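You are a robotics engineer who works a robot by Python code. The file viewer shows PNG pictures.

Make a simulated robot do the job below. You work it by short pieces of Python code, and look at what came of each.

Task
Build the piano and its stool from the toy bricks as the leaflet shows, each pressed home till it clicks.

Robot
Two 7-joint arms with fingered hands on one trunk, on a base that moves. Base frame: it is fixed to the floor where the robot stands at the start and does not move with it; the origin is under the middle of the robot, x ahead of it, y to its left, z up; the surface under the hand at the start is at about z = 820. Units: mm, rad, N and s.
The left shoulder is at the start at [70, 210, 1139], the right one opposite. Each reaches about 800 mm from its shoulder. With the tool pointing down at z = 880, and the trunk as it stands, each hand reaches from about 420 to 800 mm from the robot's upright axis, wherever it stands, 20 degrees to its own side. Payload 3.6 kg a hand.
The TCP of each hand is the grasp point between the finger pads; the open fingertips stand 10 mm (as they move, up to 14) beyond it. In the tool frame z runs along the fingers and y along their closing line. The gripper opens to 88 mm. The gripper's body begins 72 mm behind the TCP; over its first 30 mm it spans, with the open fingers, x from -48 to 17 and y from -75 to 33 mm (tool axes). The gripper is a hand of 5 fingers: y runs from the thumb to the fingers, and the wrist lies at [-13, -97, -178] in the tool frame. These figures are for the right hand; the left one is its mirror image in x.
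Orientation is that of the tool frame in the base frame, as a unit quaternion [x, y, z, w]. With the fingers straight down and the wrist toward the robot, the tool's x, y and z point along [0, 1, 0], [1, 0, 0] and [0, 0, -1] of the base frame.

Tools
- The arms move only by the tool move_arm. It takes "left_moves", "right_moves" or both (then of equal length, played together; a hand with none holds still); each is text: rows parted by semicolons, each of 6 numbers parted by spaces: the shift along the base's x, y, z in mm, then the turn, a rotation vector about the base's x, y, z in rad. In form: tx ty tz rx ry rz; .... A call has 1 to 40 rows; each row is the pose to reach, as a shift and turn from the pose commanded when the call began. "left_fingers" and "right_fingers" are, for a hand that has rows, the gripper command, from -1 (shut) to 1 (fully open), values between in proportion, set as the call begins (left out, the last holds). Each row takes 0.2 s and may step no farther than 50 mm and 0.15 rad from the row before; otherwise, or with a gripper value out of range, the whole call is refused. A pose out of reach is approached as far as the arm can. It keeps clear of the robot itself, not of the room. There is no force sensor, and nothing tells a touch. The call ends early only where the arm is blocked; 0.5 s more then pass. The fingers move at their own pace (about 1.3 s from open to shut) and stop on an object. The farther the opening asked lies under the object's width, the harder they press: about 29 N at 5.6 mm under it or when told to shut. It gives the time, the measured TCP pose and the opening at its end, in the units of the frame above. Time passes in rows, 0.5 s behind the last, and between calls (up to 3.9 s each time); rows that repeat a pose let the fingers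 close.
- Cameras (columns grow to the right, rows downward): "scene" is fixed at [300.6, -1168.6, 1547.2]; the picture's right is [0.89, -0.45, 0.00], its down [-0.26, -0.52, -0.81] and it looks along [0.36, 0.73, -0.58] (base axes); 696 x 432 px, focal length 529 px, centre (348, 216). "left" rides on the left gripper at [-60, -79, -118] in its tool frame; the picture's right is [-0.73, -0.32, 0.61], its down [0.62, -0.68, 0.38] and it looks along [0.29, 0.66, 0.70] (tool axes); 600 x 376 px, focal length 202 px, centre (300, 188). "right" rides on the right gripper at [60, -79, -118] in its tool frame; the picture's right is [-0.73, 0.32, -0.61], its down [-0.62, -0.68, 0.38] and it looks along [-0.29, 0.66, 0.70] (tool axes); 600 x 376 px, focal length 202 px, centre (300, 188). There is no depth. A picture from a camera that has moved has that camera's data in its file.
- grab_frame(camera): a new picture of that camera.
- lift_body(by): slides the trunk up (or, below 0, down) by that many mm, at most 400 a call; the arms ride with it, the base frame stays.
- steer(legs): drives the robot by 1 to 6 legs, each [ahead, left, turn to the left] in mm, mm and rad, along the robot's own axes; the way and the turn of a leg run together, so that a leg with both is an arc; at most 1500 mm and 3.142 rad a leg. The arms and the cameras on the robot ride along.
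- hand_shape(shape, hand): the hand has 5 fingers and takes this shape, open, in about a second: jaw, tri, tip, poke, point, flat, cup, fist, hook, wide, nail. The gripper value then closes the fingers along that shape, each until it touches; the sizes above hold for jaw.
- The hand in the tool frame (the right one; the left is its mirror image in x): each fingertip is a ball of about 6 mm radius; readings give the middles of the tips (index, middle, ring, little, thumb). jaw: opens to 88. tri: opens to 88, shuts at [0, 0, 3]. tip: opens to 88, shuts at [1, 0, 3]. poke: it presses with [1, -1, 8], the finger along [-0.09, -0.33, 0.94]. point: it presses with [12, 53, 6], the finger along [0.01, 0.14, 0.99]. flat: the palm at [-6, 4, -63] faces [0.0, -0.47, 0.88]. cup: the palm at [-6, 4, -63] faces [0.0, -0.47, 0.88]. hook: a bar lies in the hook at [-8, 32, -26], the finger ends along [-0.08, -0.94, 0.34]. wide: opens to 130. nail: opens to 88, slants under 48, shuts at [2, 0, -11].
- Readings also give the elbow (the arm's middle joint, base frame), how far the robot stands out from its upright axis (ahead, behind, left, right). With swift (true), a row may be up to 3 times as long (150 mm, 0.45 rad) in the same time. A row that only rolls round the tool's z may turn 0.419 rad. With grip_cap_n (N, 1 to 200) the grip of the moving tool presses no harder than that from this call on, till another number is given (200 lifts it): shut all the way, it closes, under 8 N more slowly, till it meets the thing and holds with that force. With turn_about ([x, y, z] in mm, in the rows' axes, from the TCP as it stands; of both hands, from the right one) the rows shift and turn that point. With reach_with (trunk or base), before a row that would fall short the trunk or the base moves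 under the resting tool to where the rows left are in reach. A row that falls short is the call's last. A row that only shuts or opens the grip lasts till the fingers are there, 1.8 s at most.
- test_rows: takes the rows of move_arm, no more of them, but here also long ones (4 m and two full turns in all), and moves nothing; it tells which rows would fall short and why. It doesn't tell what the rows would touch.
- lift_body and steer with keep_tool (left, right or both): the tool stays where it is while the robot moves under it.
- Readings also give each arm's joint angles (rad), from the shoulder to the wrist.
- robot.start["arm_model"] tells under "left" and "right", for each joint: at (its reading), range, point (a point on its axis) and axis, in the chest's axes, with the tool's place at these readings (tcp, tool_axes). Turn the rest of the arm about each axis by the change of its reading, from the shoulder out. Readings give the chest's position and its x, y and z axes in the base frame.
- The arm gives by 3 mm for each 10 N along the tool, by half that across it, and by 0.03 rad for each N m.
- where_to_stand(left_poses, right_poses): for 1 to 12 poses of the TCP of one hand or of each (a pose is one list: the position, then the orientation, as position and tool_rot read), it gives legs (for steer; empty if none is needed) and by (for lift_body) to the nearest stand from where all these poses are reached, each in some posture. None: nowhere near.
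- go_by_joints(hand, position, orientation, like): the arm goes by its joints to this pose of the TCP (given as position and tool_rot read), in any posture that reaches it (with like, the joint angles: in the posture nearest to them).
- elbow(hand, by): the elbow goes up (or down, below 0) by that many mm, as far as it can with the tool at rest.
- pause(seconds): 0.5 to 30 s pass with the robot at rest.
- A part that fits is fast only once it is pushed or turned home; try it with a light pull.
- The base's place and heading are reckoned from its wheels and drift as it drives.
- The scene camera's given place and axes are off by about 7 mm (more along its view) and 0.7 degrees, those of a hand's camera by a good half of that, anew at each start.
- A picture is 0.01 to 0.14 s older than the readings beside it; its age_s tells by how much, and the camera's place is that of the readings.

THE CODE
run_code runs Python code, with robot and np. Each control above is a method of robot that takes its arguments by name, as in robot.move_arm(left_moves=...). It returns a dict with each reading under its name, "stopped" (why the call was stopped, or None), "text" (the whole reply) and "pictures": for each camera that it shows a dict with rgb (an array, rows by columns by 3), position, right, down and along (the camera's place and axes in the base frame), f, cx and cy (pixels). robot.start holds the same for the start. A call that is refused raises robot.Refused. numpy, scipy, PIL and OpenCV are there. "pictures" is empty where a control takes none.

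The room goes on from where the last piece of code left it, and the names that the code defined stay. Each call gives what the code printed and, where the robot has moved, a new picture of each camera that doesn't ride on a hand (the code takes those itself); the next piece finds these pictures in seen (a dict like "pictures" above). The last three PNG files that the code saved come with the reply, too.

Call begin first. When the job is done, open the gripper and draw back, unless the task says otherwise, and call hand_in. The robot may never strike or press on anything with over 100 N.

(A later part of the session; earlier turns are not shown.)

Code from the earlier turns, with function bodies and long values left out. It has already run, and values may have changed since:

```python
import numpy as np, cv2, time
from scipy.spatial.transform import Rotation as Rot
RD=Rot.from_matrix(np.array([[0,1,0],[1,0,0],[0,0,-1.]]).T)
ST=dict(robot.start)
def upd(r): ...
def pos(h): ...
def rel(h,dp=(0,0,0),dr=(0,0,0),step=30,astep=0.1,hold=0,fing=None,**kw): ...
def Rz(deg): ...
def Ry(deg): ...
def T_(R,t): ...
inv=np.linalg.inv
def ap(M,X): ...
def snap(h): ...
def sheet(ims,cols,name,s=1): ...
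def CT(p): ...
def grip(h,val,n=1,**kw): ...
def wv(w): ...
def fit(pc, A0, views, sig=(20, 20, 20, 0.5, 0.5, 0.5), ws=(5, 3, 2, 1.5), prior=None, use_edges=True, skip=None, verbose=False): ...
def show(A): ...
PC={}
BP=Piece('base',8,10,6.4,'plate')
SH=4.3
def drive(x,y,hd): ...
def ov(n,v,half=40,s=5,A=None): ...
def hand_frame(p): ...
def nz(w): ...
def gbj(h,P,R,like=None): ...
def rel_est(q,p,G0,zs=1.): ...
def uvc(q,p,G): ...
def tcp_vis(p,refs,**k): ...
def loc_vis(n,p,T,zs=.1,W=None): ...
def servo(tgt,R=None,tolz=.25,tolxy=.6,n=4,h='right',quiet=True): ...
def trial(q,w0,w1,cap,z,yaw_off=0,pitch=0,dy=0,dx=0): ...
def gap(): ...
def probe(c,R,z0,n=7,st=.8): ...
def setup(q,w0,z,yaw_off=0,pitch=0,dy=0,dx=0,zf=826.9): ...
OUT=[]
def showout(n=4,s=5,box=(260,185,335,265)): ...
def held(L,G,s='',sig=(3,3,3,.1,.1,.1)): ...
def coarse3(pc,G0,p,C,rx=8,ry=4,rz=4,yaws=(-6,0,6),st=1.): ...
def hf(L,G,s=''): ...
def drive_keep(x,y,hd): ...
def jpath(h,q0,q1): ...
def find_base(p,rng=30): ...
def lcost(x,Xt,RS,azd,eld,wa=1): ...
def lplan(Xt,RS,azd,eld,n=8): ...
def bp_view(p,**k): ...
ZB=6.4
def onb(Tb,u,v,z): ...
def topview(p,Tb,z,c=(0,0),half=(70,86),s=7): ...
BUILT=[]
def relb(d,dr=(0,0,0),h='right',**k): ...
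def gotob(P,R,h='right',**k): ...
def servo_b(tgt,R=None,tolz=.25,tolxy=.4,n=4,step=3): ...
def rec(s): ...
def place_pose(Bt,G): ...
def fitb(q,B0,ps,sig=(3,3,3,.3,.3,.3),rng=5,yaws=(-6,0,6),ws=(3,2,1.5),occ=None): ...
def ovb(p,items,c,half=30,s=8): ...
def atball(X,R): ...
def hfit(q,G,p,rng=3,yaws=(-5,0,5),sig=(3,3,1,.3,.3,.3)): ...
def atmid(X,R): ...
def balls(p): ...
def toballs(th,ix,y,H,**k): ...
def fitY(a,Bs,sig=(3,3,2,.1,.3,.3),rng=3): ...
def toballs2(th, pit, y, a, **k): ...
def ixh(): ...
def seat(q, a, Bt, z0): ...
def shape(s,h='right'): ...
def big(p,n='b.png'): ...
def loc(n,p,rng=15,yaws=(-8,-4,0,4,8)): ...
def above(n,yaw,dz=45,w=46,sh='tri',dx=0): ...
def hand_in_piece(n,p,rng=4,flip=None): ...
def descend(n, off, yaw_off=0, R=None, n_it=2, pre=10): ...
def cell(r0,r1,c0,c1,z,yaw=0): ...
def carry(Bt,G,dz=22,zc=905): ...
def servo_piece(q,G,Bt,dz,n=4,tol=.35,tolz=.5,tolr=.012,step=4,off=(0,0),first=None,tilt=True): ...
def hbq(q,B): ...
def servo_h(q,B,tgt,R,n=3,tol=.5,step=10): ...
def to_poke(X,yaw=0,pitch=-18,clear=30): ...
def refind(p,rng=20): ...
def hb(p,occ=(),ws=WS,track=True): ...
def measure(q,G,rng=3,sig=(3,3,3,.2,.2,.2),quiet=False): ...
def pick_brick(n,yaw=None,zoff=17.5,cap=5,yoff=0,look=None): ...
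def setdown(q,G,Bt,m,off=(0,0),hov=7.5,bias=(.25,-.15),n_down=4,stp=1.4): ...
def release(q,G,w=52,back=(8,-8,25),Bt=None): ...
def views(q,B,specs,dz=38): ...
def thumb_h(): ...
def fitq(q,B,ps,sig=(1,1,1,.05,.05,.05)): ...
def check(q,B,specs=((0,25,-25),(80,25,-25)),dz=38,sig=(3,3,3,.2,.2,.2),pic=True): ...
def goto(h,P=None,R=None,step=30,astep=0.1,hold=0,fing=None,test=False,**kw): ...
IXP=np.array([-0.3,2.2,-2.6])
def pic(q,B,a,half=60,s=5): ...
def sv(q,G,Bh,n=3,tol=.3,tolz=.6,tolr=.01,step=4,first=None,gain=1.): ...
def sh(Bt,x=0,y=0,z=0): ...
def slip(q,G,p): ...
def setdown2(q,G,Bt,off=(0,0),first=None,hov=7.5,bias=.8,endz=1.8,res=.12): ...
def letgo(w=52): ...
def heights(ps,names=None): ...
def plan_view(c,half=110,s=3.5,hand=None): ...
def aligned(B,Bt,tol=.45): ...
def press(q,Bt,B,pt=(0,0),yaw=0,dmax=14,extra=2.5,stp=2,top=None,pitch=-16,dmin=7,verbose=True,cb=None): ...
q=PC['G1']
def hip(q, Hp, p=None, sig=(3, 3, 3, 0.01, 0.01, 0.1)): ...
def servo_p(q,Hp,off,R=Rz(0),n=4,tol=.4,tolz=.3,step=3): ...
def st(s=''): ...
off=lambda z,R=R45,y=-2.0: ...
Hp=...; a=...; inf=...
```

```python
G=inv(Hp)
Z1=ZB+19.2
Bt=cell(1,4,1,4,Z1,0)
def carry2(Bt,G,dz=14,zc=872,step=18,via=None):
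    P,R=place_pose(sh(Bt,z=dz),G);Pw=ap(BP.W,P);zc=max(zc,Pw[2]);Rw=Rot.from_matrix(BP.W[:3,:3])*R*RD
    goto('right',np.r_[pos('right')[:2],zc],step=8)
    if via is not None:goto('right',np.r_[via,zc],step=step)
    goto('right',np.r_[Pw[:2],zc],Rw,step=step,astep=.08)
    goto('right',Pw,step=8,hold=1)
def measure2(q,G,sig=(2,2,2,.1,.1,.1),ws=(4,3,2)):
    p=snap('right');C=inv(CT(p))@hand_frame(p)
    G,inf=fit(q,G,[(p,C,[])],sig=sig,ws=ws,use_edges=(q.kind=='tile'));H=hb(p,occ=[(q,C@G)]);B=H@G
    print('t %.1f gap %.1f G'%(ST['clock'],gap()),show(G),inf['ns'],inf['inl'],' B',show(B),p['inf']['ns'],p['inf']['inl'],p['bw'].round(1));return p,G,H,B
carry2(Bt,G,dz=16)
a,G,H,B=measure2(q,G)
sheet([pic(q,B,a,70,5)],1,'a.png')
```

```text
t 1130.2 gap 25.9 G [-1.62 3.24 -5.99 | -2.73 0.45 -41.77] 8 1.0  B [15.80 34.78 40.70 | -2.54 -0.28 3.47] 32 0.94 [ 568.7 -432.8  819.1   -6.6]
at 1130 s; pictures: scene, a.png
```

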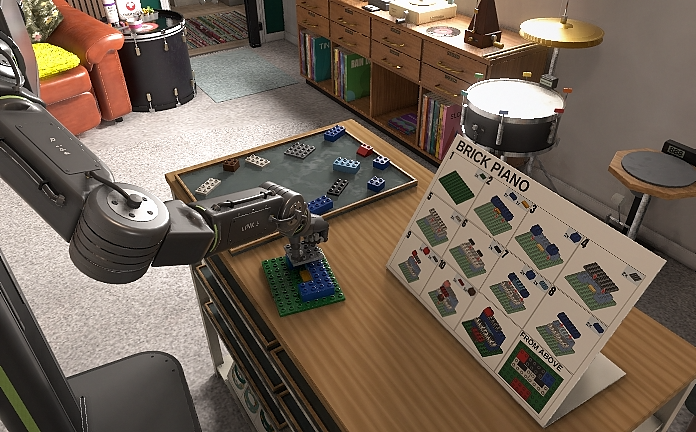

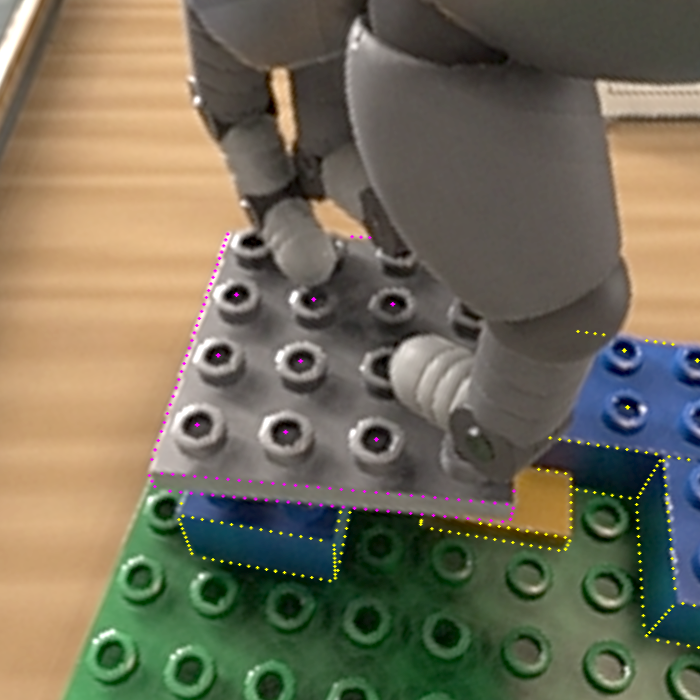

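```python
def sv2(q,m,Bh,n=3,tol=.3,tolz=.6,tolr=.012,step=4,gain=.85):
    for i in range(n+1):
        p,G,H,B=m;e=Bh[:3,3]-B[:3,3];er=Rot.from_matrix(Bh[:3,:3]@B[:3,:3].T).as_rotvec()
        if (np.hypot(e[0],e[1])<tol and abs(e[2])<tolz and abs(er[2])<tolr*.7 and np.linalg.norm(er)<tolr*1.5) or i==n:break
        if np.linalg.norm(er)<tolr*.4:er*=0
        Rr=Rot.from_rotvec(er);d=Bh[:3,3]+Rr.apply(H[:3,3]-B[:3,3])-H[:3,3]
        relb(d*(gain if np.linalg.norm(d)<1.5 else 1),er,step=step,hold=1);m=measure2(q,G)
    return m
def down2(q,m,Bt,off=(0,0),endz=2.8,n=6):
    G0=m[1]
    for i in range(n):
        p,G,H,B=m;Bv=H@G0;dz=min(B[2,3],Bv[2,3])-Bt[2,3]
        if dz<endz+.3:break
        e=sh(Bt,*off)[:3,3]-B[:3,3];k=.7 if dz>4.6 else 0
        relb([e[0]*k,e[1]*k,-min(1.3,dz-endz)],step=1.5,hold=0);m=measure2(q,G)
    return m
m=sv2(q,(a,G,H,B),sh(Bt,z=7.5),n=2,tol=.7,tolz=1.2)
m=sv2(q,m,sh(Bt,z=5.8),n=4,tol=.3,tolz=.7,step=2)
m=down2(q,m,Bt)
sheet([pic(q,m[3],m[0],60,6)],1,'a.png')
```

```text
t 1131.6 gap 25.9 G [-1.72 3.27 -5.89 | -3.01 0.36 -41.62] 8 1.0  B [15.78 32.49 32.62 | 0.01 -0.52 0.25] 30 0.93 [ 570.6 -433.6  819.    -6.6]
t 1132.5 gap 25.9 G [-1.76 3.31 -5.86 | -3.06 0.40 -41.69] 8 1.0  B [16.04 31.90 31.71 | 0.18 -0.08 -0.28] 31 0.92 [ 568.7 -432.4  817.5   -6.7]
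t 1132.8 gap 24.2 G [-1.85 4.08 -5.79 | -2.43 0.80 -43.44] 8 0.94  B [15.33 32.31 31.84 | 0.84 0.37 -2.01] 30 0.93 [ 568.8 -432.3  817.4   -6.7]
t 1133.5 gap 24.2 G [-2.06 3.90 -5.57 | -3.41 0.22 -43.53] 8 1.0  B [15.60 32.61 30.13 | -0.21 -0.08 -2.16] 30 0.94 [ 568.9 -432.   819.6   -6.5]
t 1133.9 gap 25.3 G [-2.26 3.99 -5.17 | -3.54 0.28 -43.57] 8 1.0  B [15.42 32.55 30.36 | -0.31 -0.04 -2.20] 30 0.95 [ 569.  -432.1  819.6   -6.5]
t 1134.4 gap 25.3 G [-2.20 4.10 -5.09 | -3.56 0.42 -43.77] 8 0.94  B [15.61 32.63 30.14 | -0.42 0.16 -2.36] 30 0.94 [ 569.  -432.   819.7   -6.5]
t 1134.9 gap 25.3 G [-2.18 4.09 -4.98 | -3.55 0.25 -43.86] 8 1.0  B [15.65 32.61 30.14 | -0.42 -0.09 -2.44] 31 0.94 [ 568.3 -433.6  818.9   -6.6]
t 1135.3 gap 25.3 G [-1.95 4.03 -4.90 | -3.35 -0.12 -43.63] 8 0.94  B [15.86 32.69 29.98 | -0.23 -0.47 -2.26] 31 0.92 [ 568.3 -433.6  818.9   -6.5]
at 1135 s; pictures: scene, a.png
```

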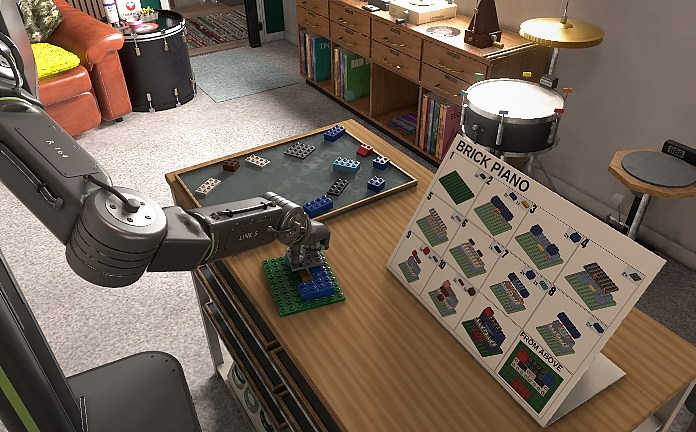

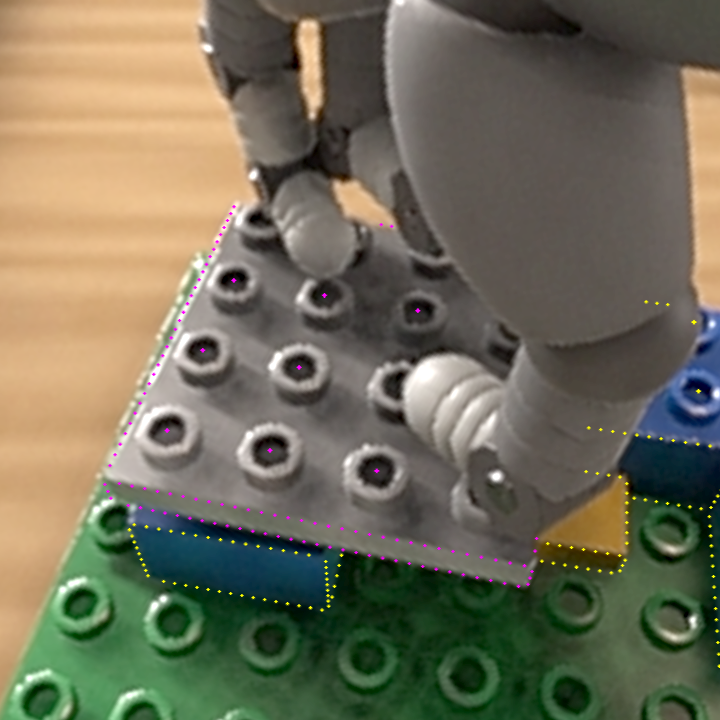

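```python
relb([0,0,3],step=1.5,hold=0);m=measure2(q,m[1])
m=sv2(q,m,sh(Bt,z=5.4),n=4,tol=.3,tolz=.6,step=2)
m=down2(q,m,Bt)
sheet([pic(q,m[3],m[0],60,6)],1,'a.png')
```

```text
t 1135.9 gap 25.3 G [-2.11 4.09 -4.94 | -3.34 -0.01 -43.86] 8 1.0  B [15.97 32.59 30.13 | -0.12 -0.38 -2.42] 30 0.95 [ 568.8 -432.8  819.    -6.5]
t 1136.6 gap 26.1 G [-2.09 4.40 -5.65 | -2.59 -0.97 -42.74] 8 1.0  B [15.93 32.18 29.25 | 0.32 -0.59 0.13] 30 0.95 [ 569.5 -433.8  818.7   -5.8]
t 1137.6 gap 25.8 G [-2.51 3.99 -5.71 | -3.03 -1.15 -40.83] 8 1.0  B [15.73 32.06 29.56 | 0.11 -0.46 -0.02] 28 0.92 [ 571.  -434.5  817.    -3.7]
t 1138.2 gap 25.8 G [-2.10 3.88 -6.46 | -1.99 -1.38 -40.07] 8 1.0  B [16.01 32.23 29.02 | 0.43 -0.50 0.07] 29 0.96 [ 571.6 -434.8  818.9   -3. ]
t 1139.1 gap 19.0 G [-2.46 2.74 -6.26 | -0.09 -0.47 -39.33] 1 1.0  B [17.79 30.98 32.65 | 2.39 1.10 0.44] 29 0.94 [ 569.8 -436.3  819.2   -2.6]
t 1139.9 gap 19.5 G [-1.87 3.11 -8.08 | -1.95 -2.13 -39.53] 8 1.0  B [15.96 32.27 29.18 | 0.41 -0.51 0.17] 28 0.93 [ 571.1 -435.7  819.8   -2.6]
t 1140.2 gap 19.5 G [-1.71 3.14 -7.85 | -1.97 -2.05 -39.51] 8 1.0  B [15.90 32.26 29.25 | 0.43 -0.50 0.17] 29 0.94 [ 571.1 -435.7  819.8   -2.6]
t 1140.5 gap 19.5 G [-1.70 3.22 -7.80 | -1.98 -1.90 -39.54] 8 1.0  B [15.87 32.27 29.24 | 0.38 -0.36 0.12] 29 0.95 [ 571.2 -435.7  819.7   -2.6]
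t 1140.8 gap 19.5 G [-2.11 3.09 -7.13 | -2.10 -1.87 -39.63] 7 1.0  B [15.83 32.25 29.15 | 0.18 -0.26 0.01] 27 0.95 [ 569.3 -434.3  819.4   -2.6]
t 1141.6 gap 19.2 G [-2.21 3.62 -6.87 | -1.91 -2.41 -39.38] 8 0.94  B [16.19 32.37 28.93 | 0.46 -0.79 0.20] 29 0.91 [ 572.1 -436.1  819.    -2.5]
t 1141.9 gap 18.7 G [-2.68 3.88 -6.61 | -2.11 -2.11 -39.54] 7 1.0  B [15.97 32.24 29.24 | 0.38 -0.61 0.09] 30 0.93 [ 571.9 -435.9  819.    -2.6]
at 1142 s; pictures: scene, a.png
```

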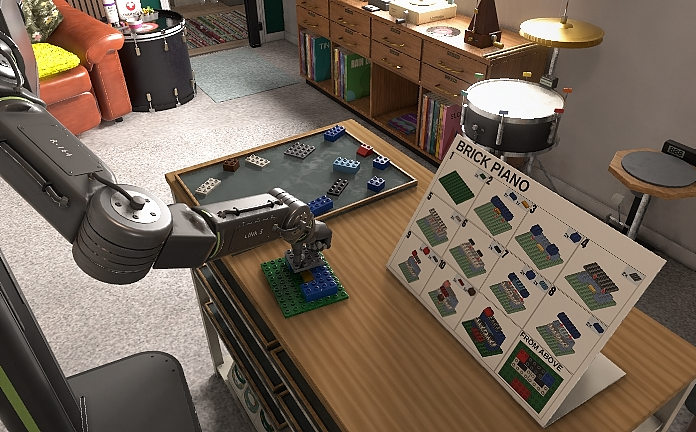

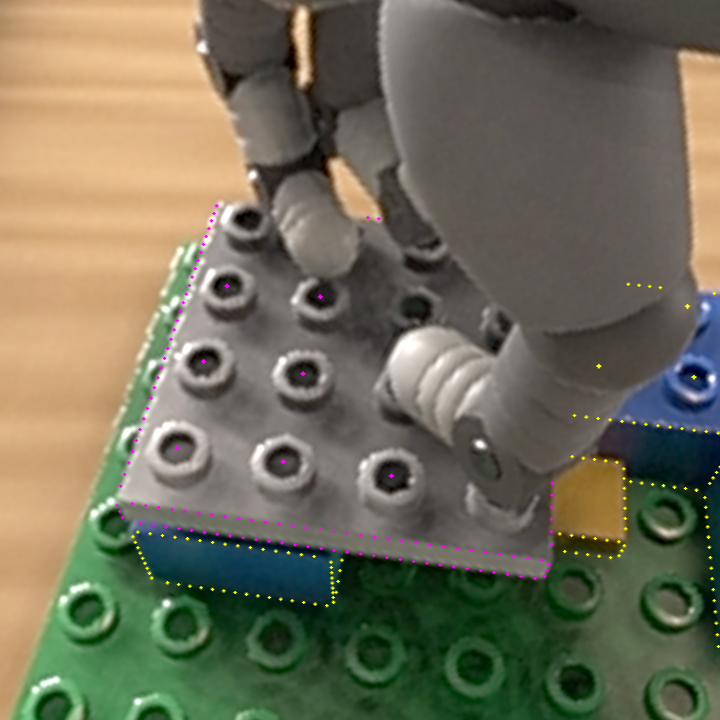

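```python
relb([0,0,2.5],step=1,hold=0);m=measure2(q,m[1])
relb([0,0,2.5],step=1,hold=0);G_=inv(m[2]@T_(Rz(0),[0,0,2.5]))@m[3];m=measure2(q,G_)
sheet([pic(q,m[3],m[0],60,6)],1,'a.png')
```

```text
t 1142.8 gap 19.7 G [-2.33 2.50 -7.18 | -2.06 -2.17 -39.51] 7 1.0  B [15.88 32.26 29.37 | 0.38 -0.60 0.16] 30 0.94 [ 570.6 -434.7  819.6   -2.6]
t 1143.8 gap 20.8 G [-2.06 2.01 -9.88 | -1.91 -2.25 -39.51] 7 1.0  B [16.03 32.28 29.13 | 0.57 -0.66 0.17] 28 0.96 [ 571.  -436.2  818.5   -2.6]
at 1144 s; pictures: scene, a.png
```

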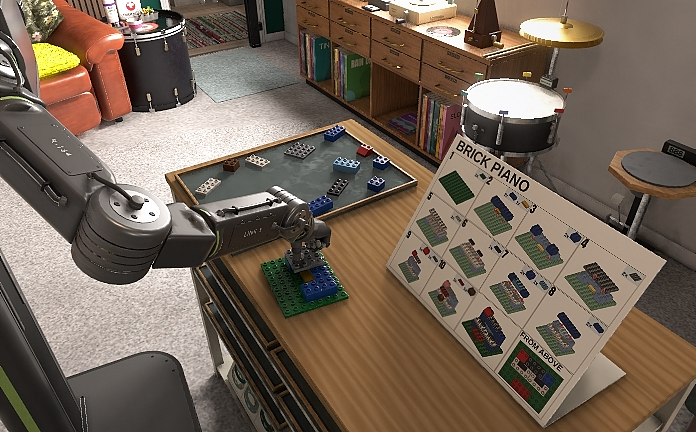

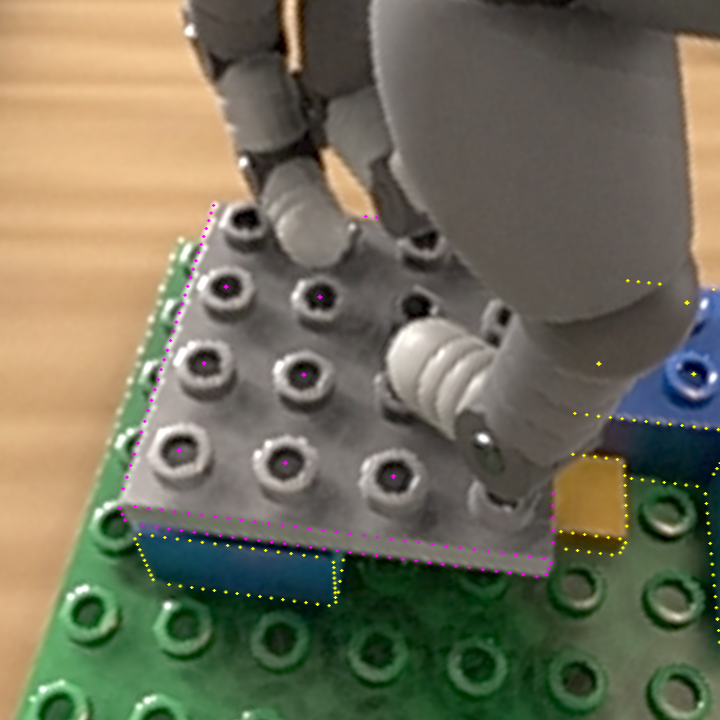

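```python
relb([0,0,25],step=8)
B=m[3]
B=press(q,Bt,B,pt=(8,8),top=q.h+SH,yaw=10,dmax=15,dmin=12,stp=2.5);OUT.clear()
def check2(q,B,specs=((10,25,-25),(70,25,-25)),dz=38):
    ps=views(q,B,specs,dz);occ=[(b,b.B) for b in BUILT if b is not q]
    B,inf=fit(q,B,[(x,inv(x['Tb']),occ) for x in ps],sig=(2,2,3,.1,.1,.1),ws=(5,3,2,1.5),use_edges=(q.kind=='tile'))
    D=inv(Bt)@B;zc=ap(D,[[sx*q.a,sy*q.b,0] for sx in(1,-1) for sy in(1,-1)])[:,2]
    print('check',show(B),'corners(++,+-,-+,--)',zc.round(2),inf['ns'],inf['inl'],ps[-1]['bw'].round(1))
    sheet([pic(q,B,x,55,5) for x in ps],3,'a.png');return B
B=check2(q,B)
```

```text
cmd 3.5 give 0.9 ball [24.2 40.5 45.1] [15.96 32.10 29.00 | 0.79 0.34 0.44] 9 0.77 
cmd 6.0 give 3.2 ball [25.2 40.6 46.2] [16.06 32.28 23.34 | -0.45 -0.83 -0.18] 6 0.87 
cmd 8.5 give 5.4 ball [25.  41.  45.1] [16.04 32.28 23.01 | -0.44 -0.14 -0.12] 6 0.87 
cmd 11.0 give 7.7 ball [26.  40.7 45.8] [15.94 32.17 23.01 | -0.49 -0.01 -0.12] 8 0.83 
cmd 13.5 give 9.9 ball [24.8 41.6 44.2] [16.04 32.15 22.70 | -1.13 0.55 -0.13] 7 0.86 
cmd 16.0 give 9.6 ball [26.1 42.5 42. ] [15.98 31.95 23.39 | -3.06 0.79 0.04] 8 0.83 
cmd 18.5 give 12.0 ball [25.7 42.6 41.9] [15.88 31.98 23.16 | -2.92 1.20 0.04] 8 0.83 
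cmd 21.0 give 14.0 ball [26.3 42.7 41.4] [16.00 31.92 22.64 | -2.86 1.10 -0.07] 9 0.85 
max give 14.0 [16.00 31.92 22.64 | -2.86 1.10 -0.07] plate moved [-3.5 -0.3  2.   0.3]
[(11.6, 1.2, -0.3)]
check [15.77 32.04 28.46 | -2.73 2.36 -0.02] corners(++,+-,-+,--) [0.03 3.07 2.66 5.69] 32 0.98 [ 568.5 -437.3  819.5   -2.3]
at 1162 s; pictures: scene, a.png
```

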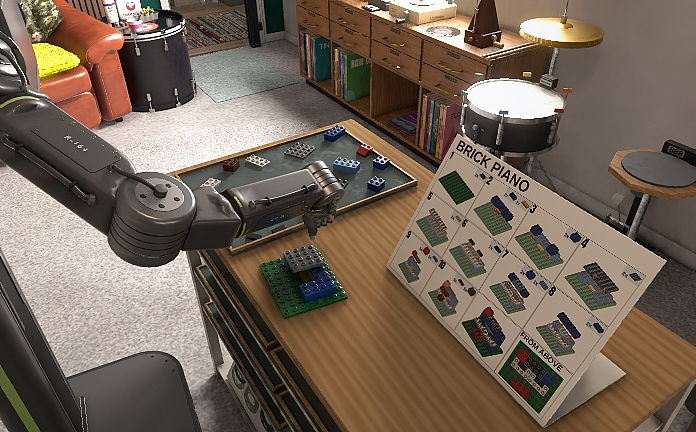

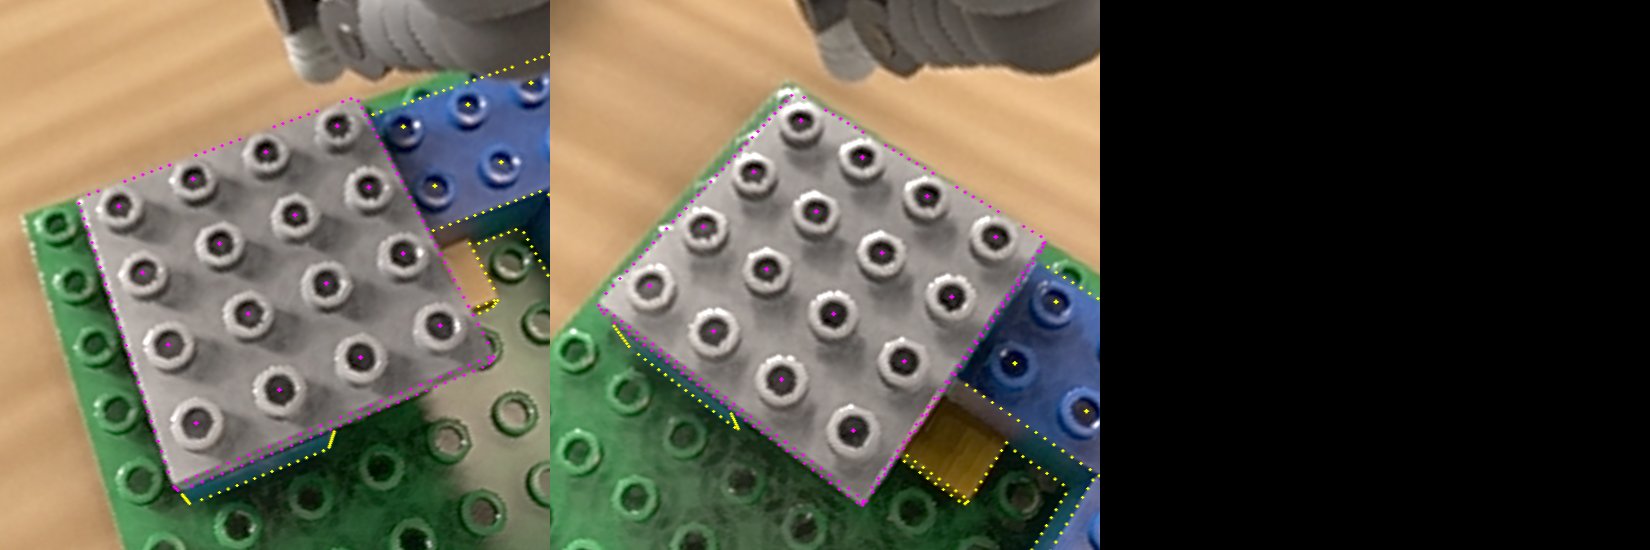

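```python
def seat(q,a,Bt,B0):
    occ=[(b,b.B) for b in BUILT if b is not q];best=None
    st_=[B0] if not np.isscalar(B0) else [sh(Bt,z=B0-Bt[2,3])]
    st_+=[Bt,sh(Bt,z=1.8)]
    for S in st_:
        try:B,inf=fit(q,S,[(a,inv(a['Tb']),occ)],sig=(.15,.15,2,.04,.04,.005),ws=(3,2,1.5),use_edges=(q.nx*q.ny<=4),prior=sh(Bt,z=S[2,3]-Bt[2,3]))
        except Exception: continue
        sc=inf['inl']*(1+.15*inf['ns'])-(1 if B[2,3]<Bt[2,3]-.8 else 0)
        if best is None or sc>best[0]+.02:best=(sc,B,inf)
    return best[1],best[2]
def corners(q,B,Bt): return ap(inv(Bt)@B,[[sx*q.a,sy*q.b,0] for sx in(1,-1) for sy in(1,-1)])[:,2].round(1)
def press(q,Bt,B,pt=(0,0),yaw=0,dmax=14,extra=2.5,stp=2,top=None,pitch=-16,dmin=7,verbose=True,cb=None):
    top=q.h if top is None else top
    X=ap(B,[pt[0],pt[1],top]);X[:2]=.5*(X[:2]+ap(Bt,[pt[0],pt[1],top])[:2])
    pocket=(top==q.h and q.kind!='tile');X[2]+=6.1+(6 if pocket else 3)
    R=Rz(yaw)*Ry(pitch)
    if ST['right_shape']!='poke':to_poke(X,yaw,pitch)
    else: gotob(X-R.apply(IXP)+[0,0,12],R,step=20,astep=.14)
    p,H=servo_h(q,B,X-R.apply(IXP),R);z0=H[2,3];cmd=0;home=None;b0=p['bw']
    d0=(4 if pocket else 1);relb([0,0,-d0],step=2.5);cmd=d0;df=0
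    for i in range(16):
        s_=min(stp,max(.8,dmax-df+.2));r=relb([0,0,-s_],step=stp);cmd+=s_
        p,H=hbq(q,B);B,inf=seat(q,p,Bt,B);df=cmd-(z0-H[2,3])
        if verbose:print('cmd %.1f give %.1f ball'%(cmd,df),balls(p)[0].round(1),corners(q,B,Bt),inf['ns'],inf['inl'],r['stopped'] or '')
        if home is None and corners(q,B,Bt).max()<.6:home=df
        if cb is not None and cb(p):break
        if df>dmax or r['stopped'] or (home is not None and df>max(home+extra,dmin)):break
    OUT[:]=[p];dfm=df;log_=[];zb=balls(p)[0][2]
    for i in range(12):
        e=balls(p)[0]-ap(H,IXP);e[2]=0;e=np.clip(e*(.6 if df<6 else 0),-1.5,1.5);u=2.5 if df>4 else 1.8
        relb(e+[0,0,u],step=1.25);cmd-=u;p,H=hbq(q,B);df=cmd-(z0-H[2,3]);log_.append((round(df,1),round((balls(p)[0]-ap(H,IXP))[0],1),round(p['bw'][0]-b0[0],1)))
        if df<1.5 and balls(p)[0][2]>zb+(4 if pocket else 2.5):break
    relb([0,0,14],step=4,hold=1);p,H=hbq(q,B);B,inf=seat(q,p,Bt,B);print('max give %.1f'%dfm,corners(q,B,Bt),inf['ns'],'plate moved',(p['bw']-b0).round(1))
    return B
B=press(q,Bt,B,pt=(-8,-8),top=q.h+SH,yaw=10,dmax=15,dmin=12,stp=2.5)
B=check2(q,B)
```

```text
cmd 3.5 give 0.6 ball [ 4.7 24.1 46.9] [0.  2.9 2.3 5.2] 10 0.95 
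cmd 6.0 give 3.0 ball [ 7.4 24.2 46. ] [-0.   2.8  2.4  5.2] 10 0.95 
cmd 8.5 give 4.0 ball [10.3 25.2 43.4] [-0.   3.1  2.3  5.4] 10 1.0 
cmd 11.0 give 6.0 ball [10.7 25.2 42.9] [-0.   2.7  2.4  5.1] 10 0.95 
cmd 13.5 give 7.8 ball [10.3 23.9 43.4] [0.5 2.5 2.1 4. ] 10 0.95 
cmd 16.0 give 8.0 ball [ 9.4 24.8 41.2] [ 2.7  2.   0.2 -0.5] 10 1.0 
cmd 18.5 give 10.3 ball [ 9.  24.4 40.3] [ 2.7  1.7  0.4 -0.7] 10 1.0 
cmd 21.0 give 12.7 ball [ 9.  24.5 40.1] [ 2.7  1.8  0.2 -0.7] 10 0.95 
cmd 23.5 give 14.8 ball [ 8.7 24.4 39.8] [ 2.5  1.4  0.3 -0.9] 10 0.95 
cmd 24.3 give 15.6 ball [ 8.8 24.  39.8] [ 2.7  1.1  0.6 -1. ] 10 0.95 
max give 15.6 [ 2.5  1.1  0.3 -1. ] 13 plate moved [ 3.  -0.6  0.3 -0.3]
check [15.83 32.11 26.77 | 1.74 -1.21 0.09] corners(++,+-,-+,--) [ 2.82  0.88  1.47 -0.47] 32 0.97 [ 572.7 -436.1  818.2   -2.5]
at 1184 s; pictures: scene, a.png
```

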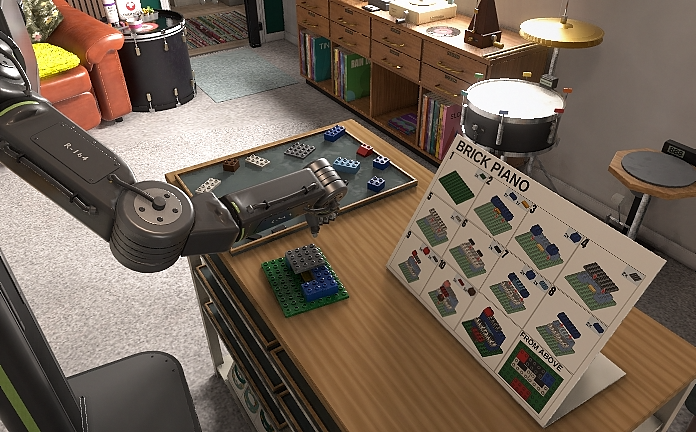

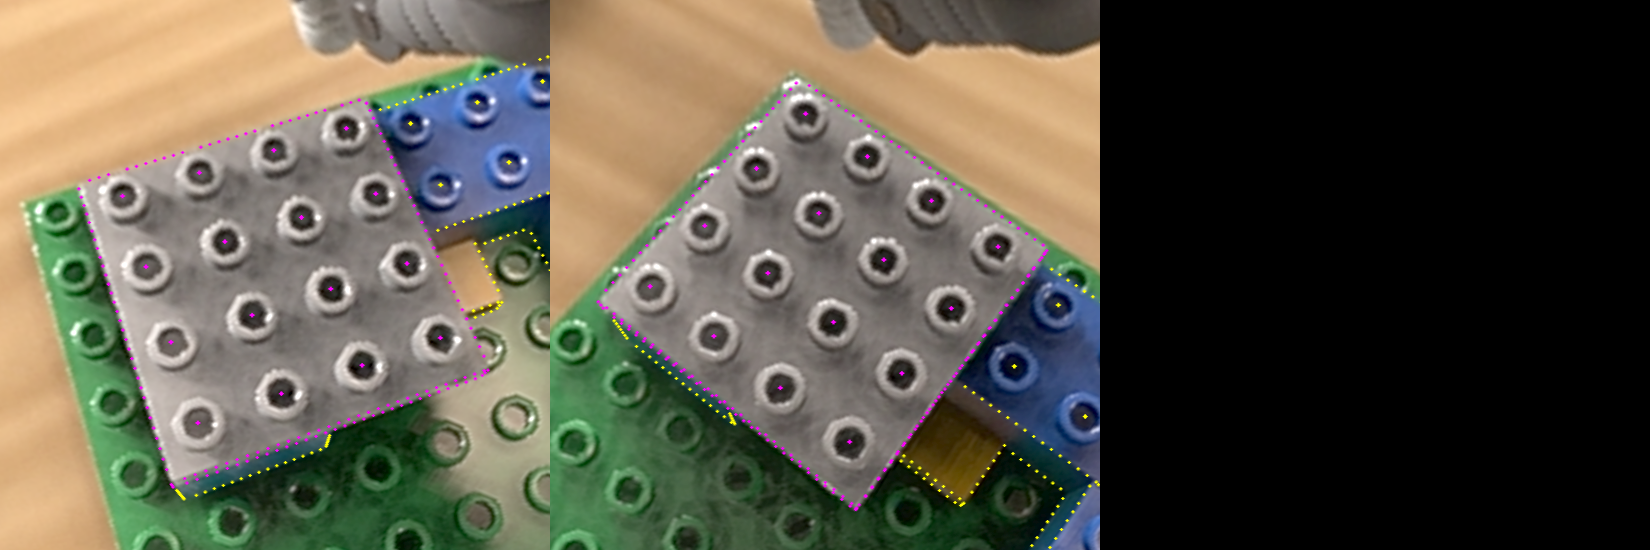

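```python
B=press(q,Bt,B,pt=(8,8),top=q.h+SH,yaw=10,dmax=16,dmin=14,stp=2.5)
B=check2(q,B)
```

```text
cmd 3.5 give 0.7 ball [24.2 39.  45.1] [ 2.5  0.9  0.7 -0.9] 9 0.89 
cmd 6.0 give 2.0 ball [24.2 39.6 43.9] [ 2.6  1.   0.7 -1. ] 9 0.94 
cmd 8.5 give 4.3 ball [24.3 39.6 43.8] [ 2.8  1.2  0.7 -0.9] 9 0.89 
cmd 11.0 give 6.5 ball [24.7 40.1 43.4] [ 2.7  1.2  0.6 -0.9] 9 0.89 
cmd 13.5 give 8.9 ball [24.9 40.2 43.3] [ 2.8  1.3  0.6 -0.9] 9 0.94 
cmd 16.0 give 9.5 ball [25.2 40.5 41.5] [ 2.8  1.2  0.7 -0.8] 9 0.89 
cmd 18.5 give 11.8 ball [25.3 40.6 41.2] [ 2.7  1.1  0.8 -0.8] 9 0.89 
cmd 21.0 give 13.0 ball [24.6 41.3 40.4] [ 0.2  0.9 -0.2  0.5] 9 0.89 
cmd 23.5 give 15.4 ball [24.5 41.3 40.2] [ 0.1  0.9 -0.2  0.6] 8 0.94 
cmd 24.3 give 16.2 ball [26.1 42.2 39.8] [ 0.2  1.1 -0.2  0.8] 9 0.83 
max give 16.2 [ 0.1  0.6 -0.2  0.3] 12 plate moved [ 2.2 -0.   0.3 -0.5]
check [15.75 32.05 26.11 | -0.37 0.29 0.13] corners(++,+-,-+,--) [0.14 0.56 0.47 0.88] 32 0.91 [ 576.5 -435.1  819.6   -3.1]
at 1206 s; pictures: scene, a.png
```

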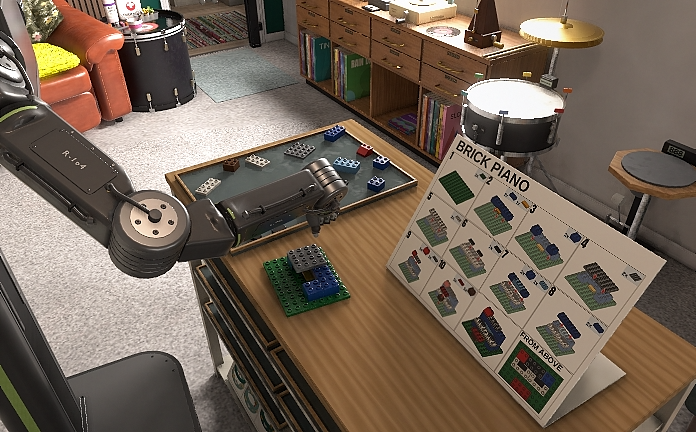

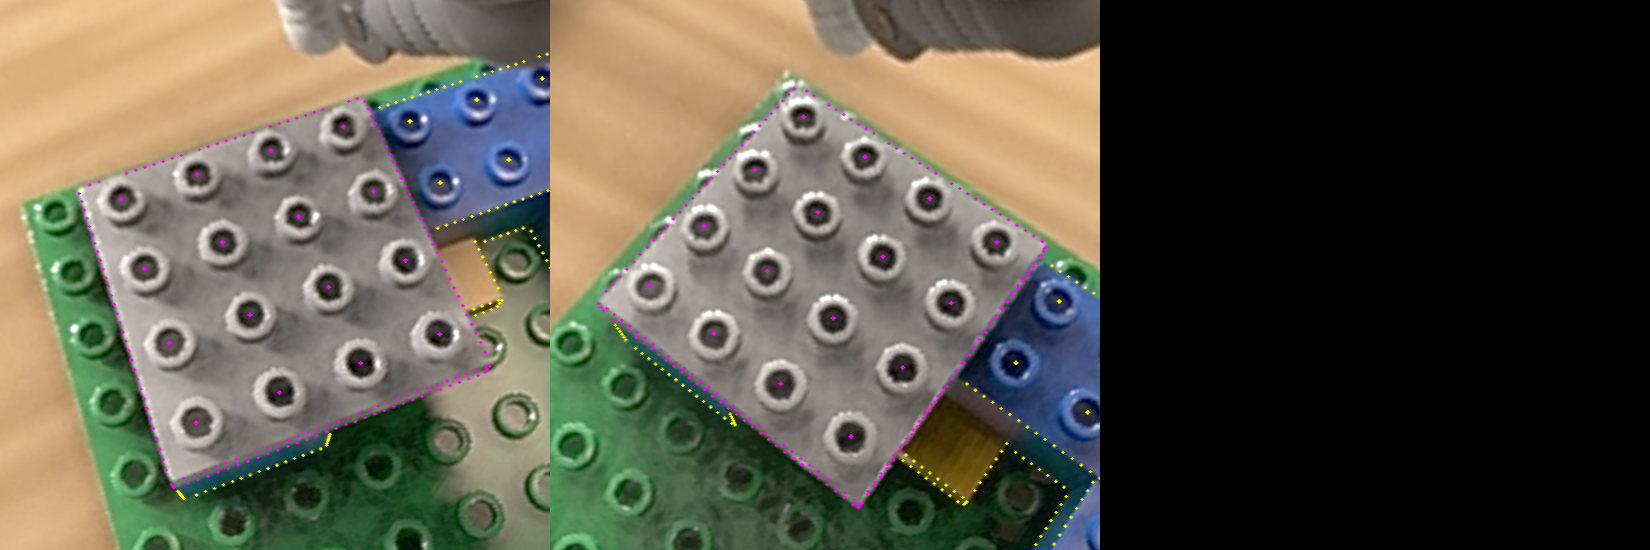

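```python
B=press(q,Bt,B,pt=(8,-8),top=q.h+SH,yaw=10,dmax=16,dmin=16,stp=3)
B=check2(q,B,specs=((10,25,-25),(40,25,-25),(70,25,-25)))
```

```text
cmd 4.0 give 1.8 ball [23.7 23.6 42.5] [ 0.2  0.7 -0.2  0.4] 12 0.96 
cmd 7.0 give 4.5 ball [24.  23.8 42.3] [0.2 0.6 0.  0.4] 12 0.92 
cmd 10.0 give 7.4 ball [23.8 23.8 42.2] [ 0.1  0.7 -0.2  0.4] 12 0.92 
cmd 13.0 give 10.2 ball [24.3 24.8 42.6] [ 0.   0.6 -0.1  0.4] 13 0.88 
cmd 16.0 give 13.0 ball [25.2 24.  43.2] [ 0.1  0.3 -0.1  0.1] 12 1.0 
cmd 19.0 give 16.2 ball [24.1 24.4 43.4] [ 0.2  0.3 -0.1  0.1] 12 0.96 
max give 16.2 [ 0.2  0.3 -0.2 -0.1] 15 plate moved [-5.4 -0.5 -0.1  0.1]
check [15.82 32.11 25.82 | -0.00 0.38 0.13] corners(++,+-,-+,--) [0.   0.   0.43 0.43] 48 0.95 [ 568.9 -433.2  818.8   -2.9]
at 1228 s; pictures: scene, a.png
```

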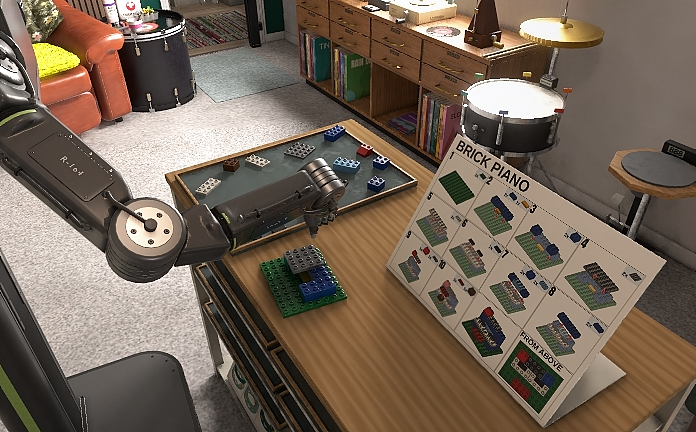

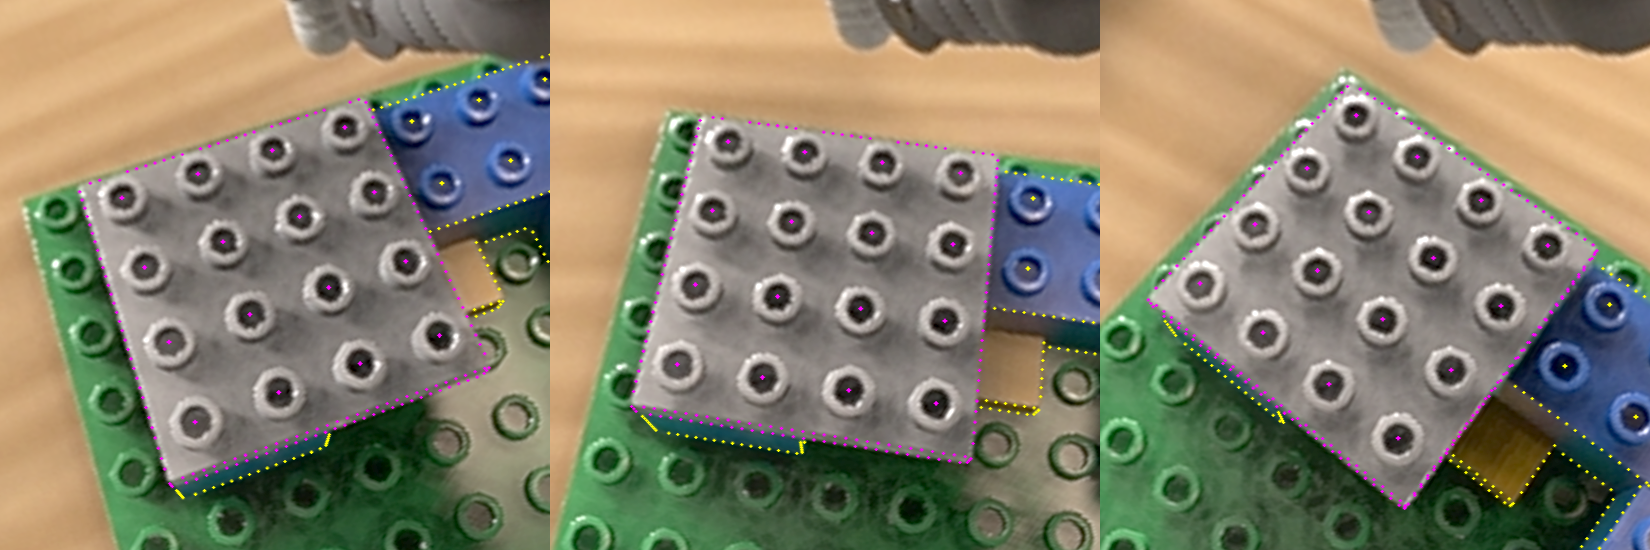

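```python
B=press(q,Bt,B,pt=(-8,8),top=q.h+SH,yaw=10,dmax=15,dmin=15,stp=3)
q.B=Bt.copy();BUILT.append(q)
ps=views(q,cell(2,3,3,4,Z1),[(0,35,-30),(40,35,-30),(80,30,-25)],dz=40);heights(ps)
print(show(PC['G2'].W))
for y in (-10,35,80): print(y,robot.where_to_stand(right_poses=[[767,40,832]+list((Rz(y)*RD).as_quat())])['text'][:300])
```

```text
cmd 4.0 give 1.4 ball [ 8.2 40.2 41.9] [ 0.2  0.9 -0.1  0.7] 6 0.92 
cmd 7.0 give 4.0 ball [ 8.5 41.1 42.8] [ 0.3  0.1  0.1 -0.1] 6 1.0 
cmd 10.0 give 7.0 ball [ 7.9 41.3 42.4] [0.2 0.5 0.  0.3] 6 0.92 
cmd 13.0 give 9.7 ball [ 8.2 40.7 41.3] [ 0.  -0.3  0.1 -0.3] 6 1.0 
cmd 16.0 give 12.7 ball [ 8.4 40.8 41.4] [ 0.2  0.   0.1 -0.1] 6 0.92 
cmd 18.5 give 14.9 ball [ 8.3 40.8 41.1] [-0.   0.5 -0.1  0.4] 6 0.92 
cmd 19.3 give 15.7 ball [ 8.2 40.8 41.1] [ 0.1  0.3 -0.1  0.2] 6 0.83 
max give 15.7 [-0.   0.2 -0.3 -0.1] 11 plate moved [-1.1 -0.4 -0.2  0. ]
B2 [-0.01 0.00 -0.23 | 0.04 0.02 0.01] corners [-0.21 -0.25 -0.2  -0.24] 22 1.0 [0.11 0.18 0.23]
b2 [0.02 -0.01 -0.09 | 0.12 -0.04 -0.05] corners [-0.05 -0.11 -0.07 -0.13] 8 1.0 [0.17 0.25 0.25]
G1 [-0.02 0.02 -0.05 | 0.04 0.18 0.07] corners [-0.12 -0.17  0.08  0.03] 48 1.0 [0.07 0.16 0.14]
[767.32 27.64 827.24 | -0.05 -0.03 34.96]
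-10 legs: [[0.0, 150.0, 0.0], [0.0, 0.0, 0.524]]
by: -100.0
35 legs: [[0.0, 75.0, 0.0], [0.0, 0.0, 0.524]]
by: -200.0
80 legs: [[0.0, 0.0, 1.047]]
by: -200.0
at 1250 s; pictures: scene
```

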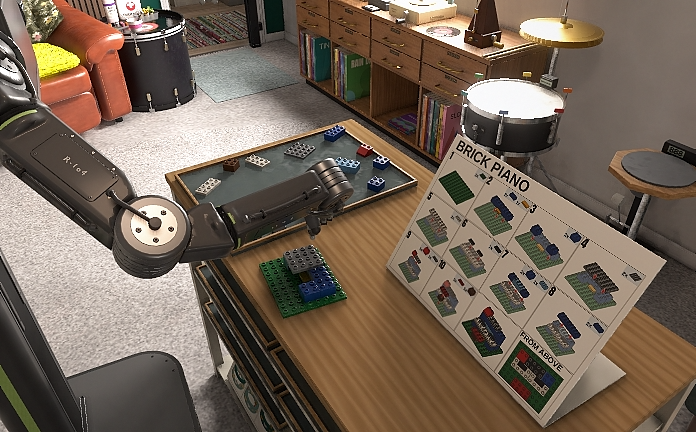

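```python
goto('right',[600,-330,1030],Rz(0)*RD,step=35,astep=.14)
drive(95,40,0)
upd(robot.lift_body(by=-110));print(ST['chest position'],pos('right'),ST['right_joint angles'],ST['right_elbow'])
print(goto('right',[767,40,831],Rz(-10)*RD,test=True)[:250])
print(goto('right',[583,-466,850],Rz(-48)*RD,test=True)[:250])
print(goto('right',[583,-466,850],Rz(42)*RD,test=True)[:250])
```

```text
base [94.5, 38.4, -0.005]
[100.0, 37.7, 1168.7] [ 608.4 -154.5  919.7] [0.929, 0.922, -1.038, 2.094, 0.691, -1.412, 1.033] [337.2, -403.2, 1057.7]
every row is in reach
right fingertips at the last pose, as now bent (base frame): [[767.0, 40.0, 828.0], [762.0, 31.0, 870.0], [757.0, 19.0, 877.0], [754.0, 8.0, 883.0], [765.0, 44.0, 865.0]]
every row is in reach
right fingertips at the last pose, as now bent (base frame): [[584.0, -466.0, 847.0], [574.0, -471.0, 889.0], [563.0, -477.0, 896.0], [554.0, -484.0, 902.0], [585.0, -463.0, 884.0]]
every row is in reach
right fingertips at the last pose, as now bent (base frame): [[581.0, -466.0, 847.0], [585.0, -476.0, 889.0], [592.0, -487.0, 896.0], [599.0, -496.0, 902.0], [577.0, -465.0, 884.0]]
at 1256 s; pictures: scene
```

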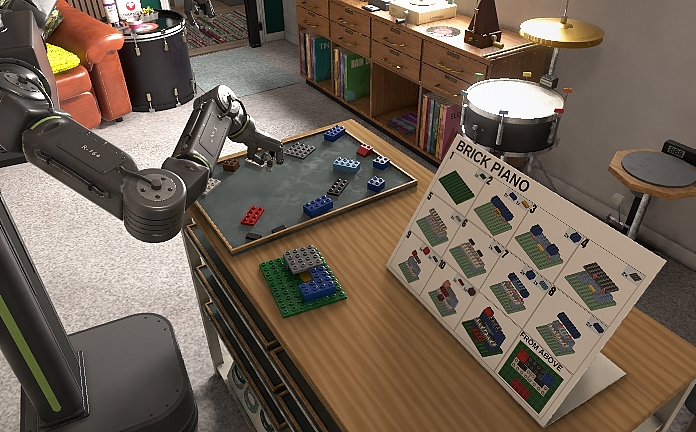

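```python
shape('nail');grip('right',wv(33),1)
gotob([16,-36,70],Rz(-45),step=30,astep=.14,hold=1)
a=snap('right');H=hb(a);print(show(H),a['inf'],a['bw'].round(1),ST['right_joint angles'],ST['right_elbow'])
i1=ovb(a,[(b,b.B,(255,255,0)) for b in BUILT],[16,0,25],90,4)
PC['G2'].W[1,3]+=14
a=above('G2',-10,dz=40,w=33,sh='nail');loc('G2',a,20);print(ST['right_joint angles'])
sheet([i1,ov('G2',a,60,6)],2,'a.png')
```

```text
[16.93 -37.52 69.67 | 0.02 -0.19 -45.32] {'ns': 51, 'inl': 0.93} [ 567.9 -433.1  820.1   -2.6] [0.878, 1.422, -1.122, 1.766, 0.775, -1.157, 1.381] [227.6, -471.6, 1133.8]
G2 [759.20 41.31 826.44 | 0.00 0.05 35.84] sc 0.86 157 11 0.95 [0.049 0.105 0.203]
[1.433, 0.063, -1.759, 0.97, 0.922, -1.084, 1.325]
at 1268 s; pictures: scene, a.png
```

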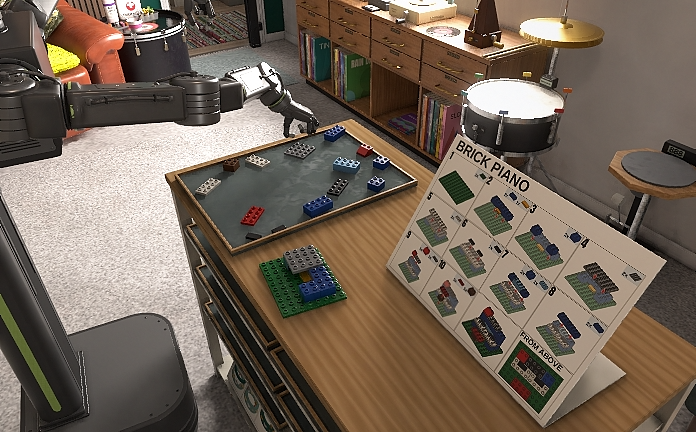

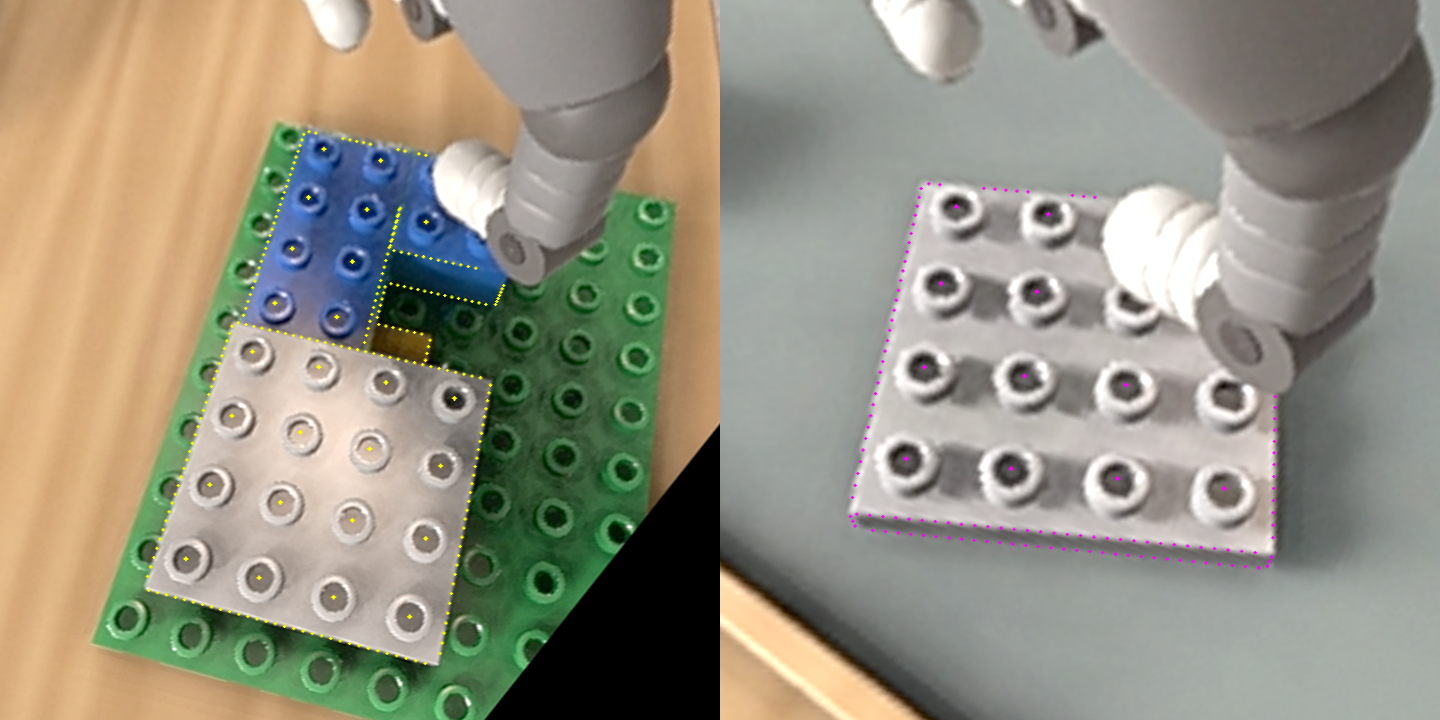

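```python
q=PC['G2']
def stud_pinch(q,a,R,wc=21,cap=2.2,z=4.6,yo=-2.4,c=(0,0)):
    Rp_=R*Ry(-1);off=lambda z:R.apply([0.4,yo,0])+[c[0],c[1],z]
    Hp=inv(q.W)@hand_frame(a)
    a,Hp=servo_p(q,Hp,off(16),Rp_,n=1,step=10)
    a,Hp=servo_p(q,Hp,off(8),Rp_,n=2)
    a,Hp=servo_p(q,Hp,off(z),Rp_,n=3)
    OUT[:]=[a]
    grip('right',wv(wc),2,grip_cap_n=cap);st('close');a,Hp,inf=hip(q,Hp,sig=(3,3,3,.1,.1,.1));print(show(inv(Hp)),inf['ns']);OUT.append(a)
    rel('right',[0,0,5],step=1.5,hold=0);st('up');a,Hp,inf=hip(q,Hp,sig=(3,3,3,.1,.1,.1));print(show(inv(Hp)),inf['ns']);OUT.append(a)
    showout(3,4,(225,165,345,285));return inv(Hp)
G=stud_pinch(q,a,Rz(-45))
```

```text
[5.76 -6.07 44.03 | 0.24 -0.13 -45.21] 11 1.0
    [-2.10 -1.89 17.14 | 0.04 -0.59 -45.15] 9 1.0
    [-2.08 -1.94 17.06 | 0.01 -0.71 -45.15] 9 1.0
    [-2.42 -2.27 8.20 | -0.01 -0.70 -45.21] 8 1.0
    [-1.62 -1.23 7.11 | 0.06 -0.56 -45.24] 8 1.0
    [-1.63 -1.20 7.13 | 0.07 -0.52 -45.24] 8 1.0
    [-1.65 -2.06 5.99 | -0.34 -0.66 -45.29] 8 1.0
    [-0.80 -2.35 5.64 | -0.13 -1.22 -44.81] 7 1.0
    [-0.92 -2.42 5.33 | -0.09 -1.30 -44.79] 7 1.0
close t 1273.3 w 26.9 gap 27.0 [  1.   19.1 -10.7] [  0.8 -20.9 -12.3]
[-1.17 2.78 -4.54 | 0.97 1.10 44.68] 7
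up t 1274.7 w 26.1 gap 26.7 [  1.3  18.8 -10.3] [  0.8 -20.9 -12.3]
[-1.29 2.93 -5.15 | 1.34 1.24 44.94] 7
at 1275 s; pictures: scene, a.png
```

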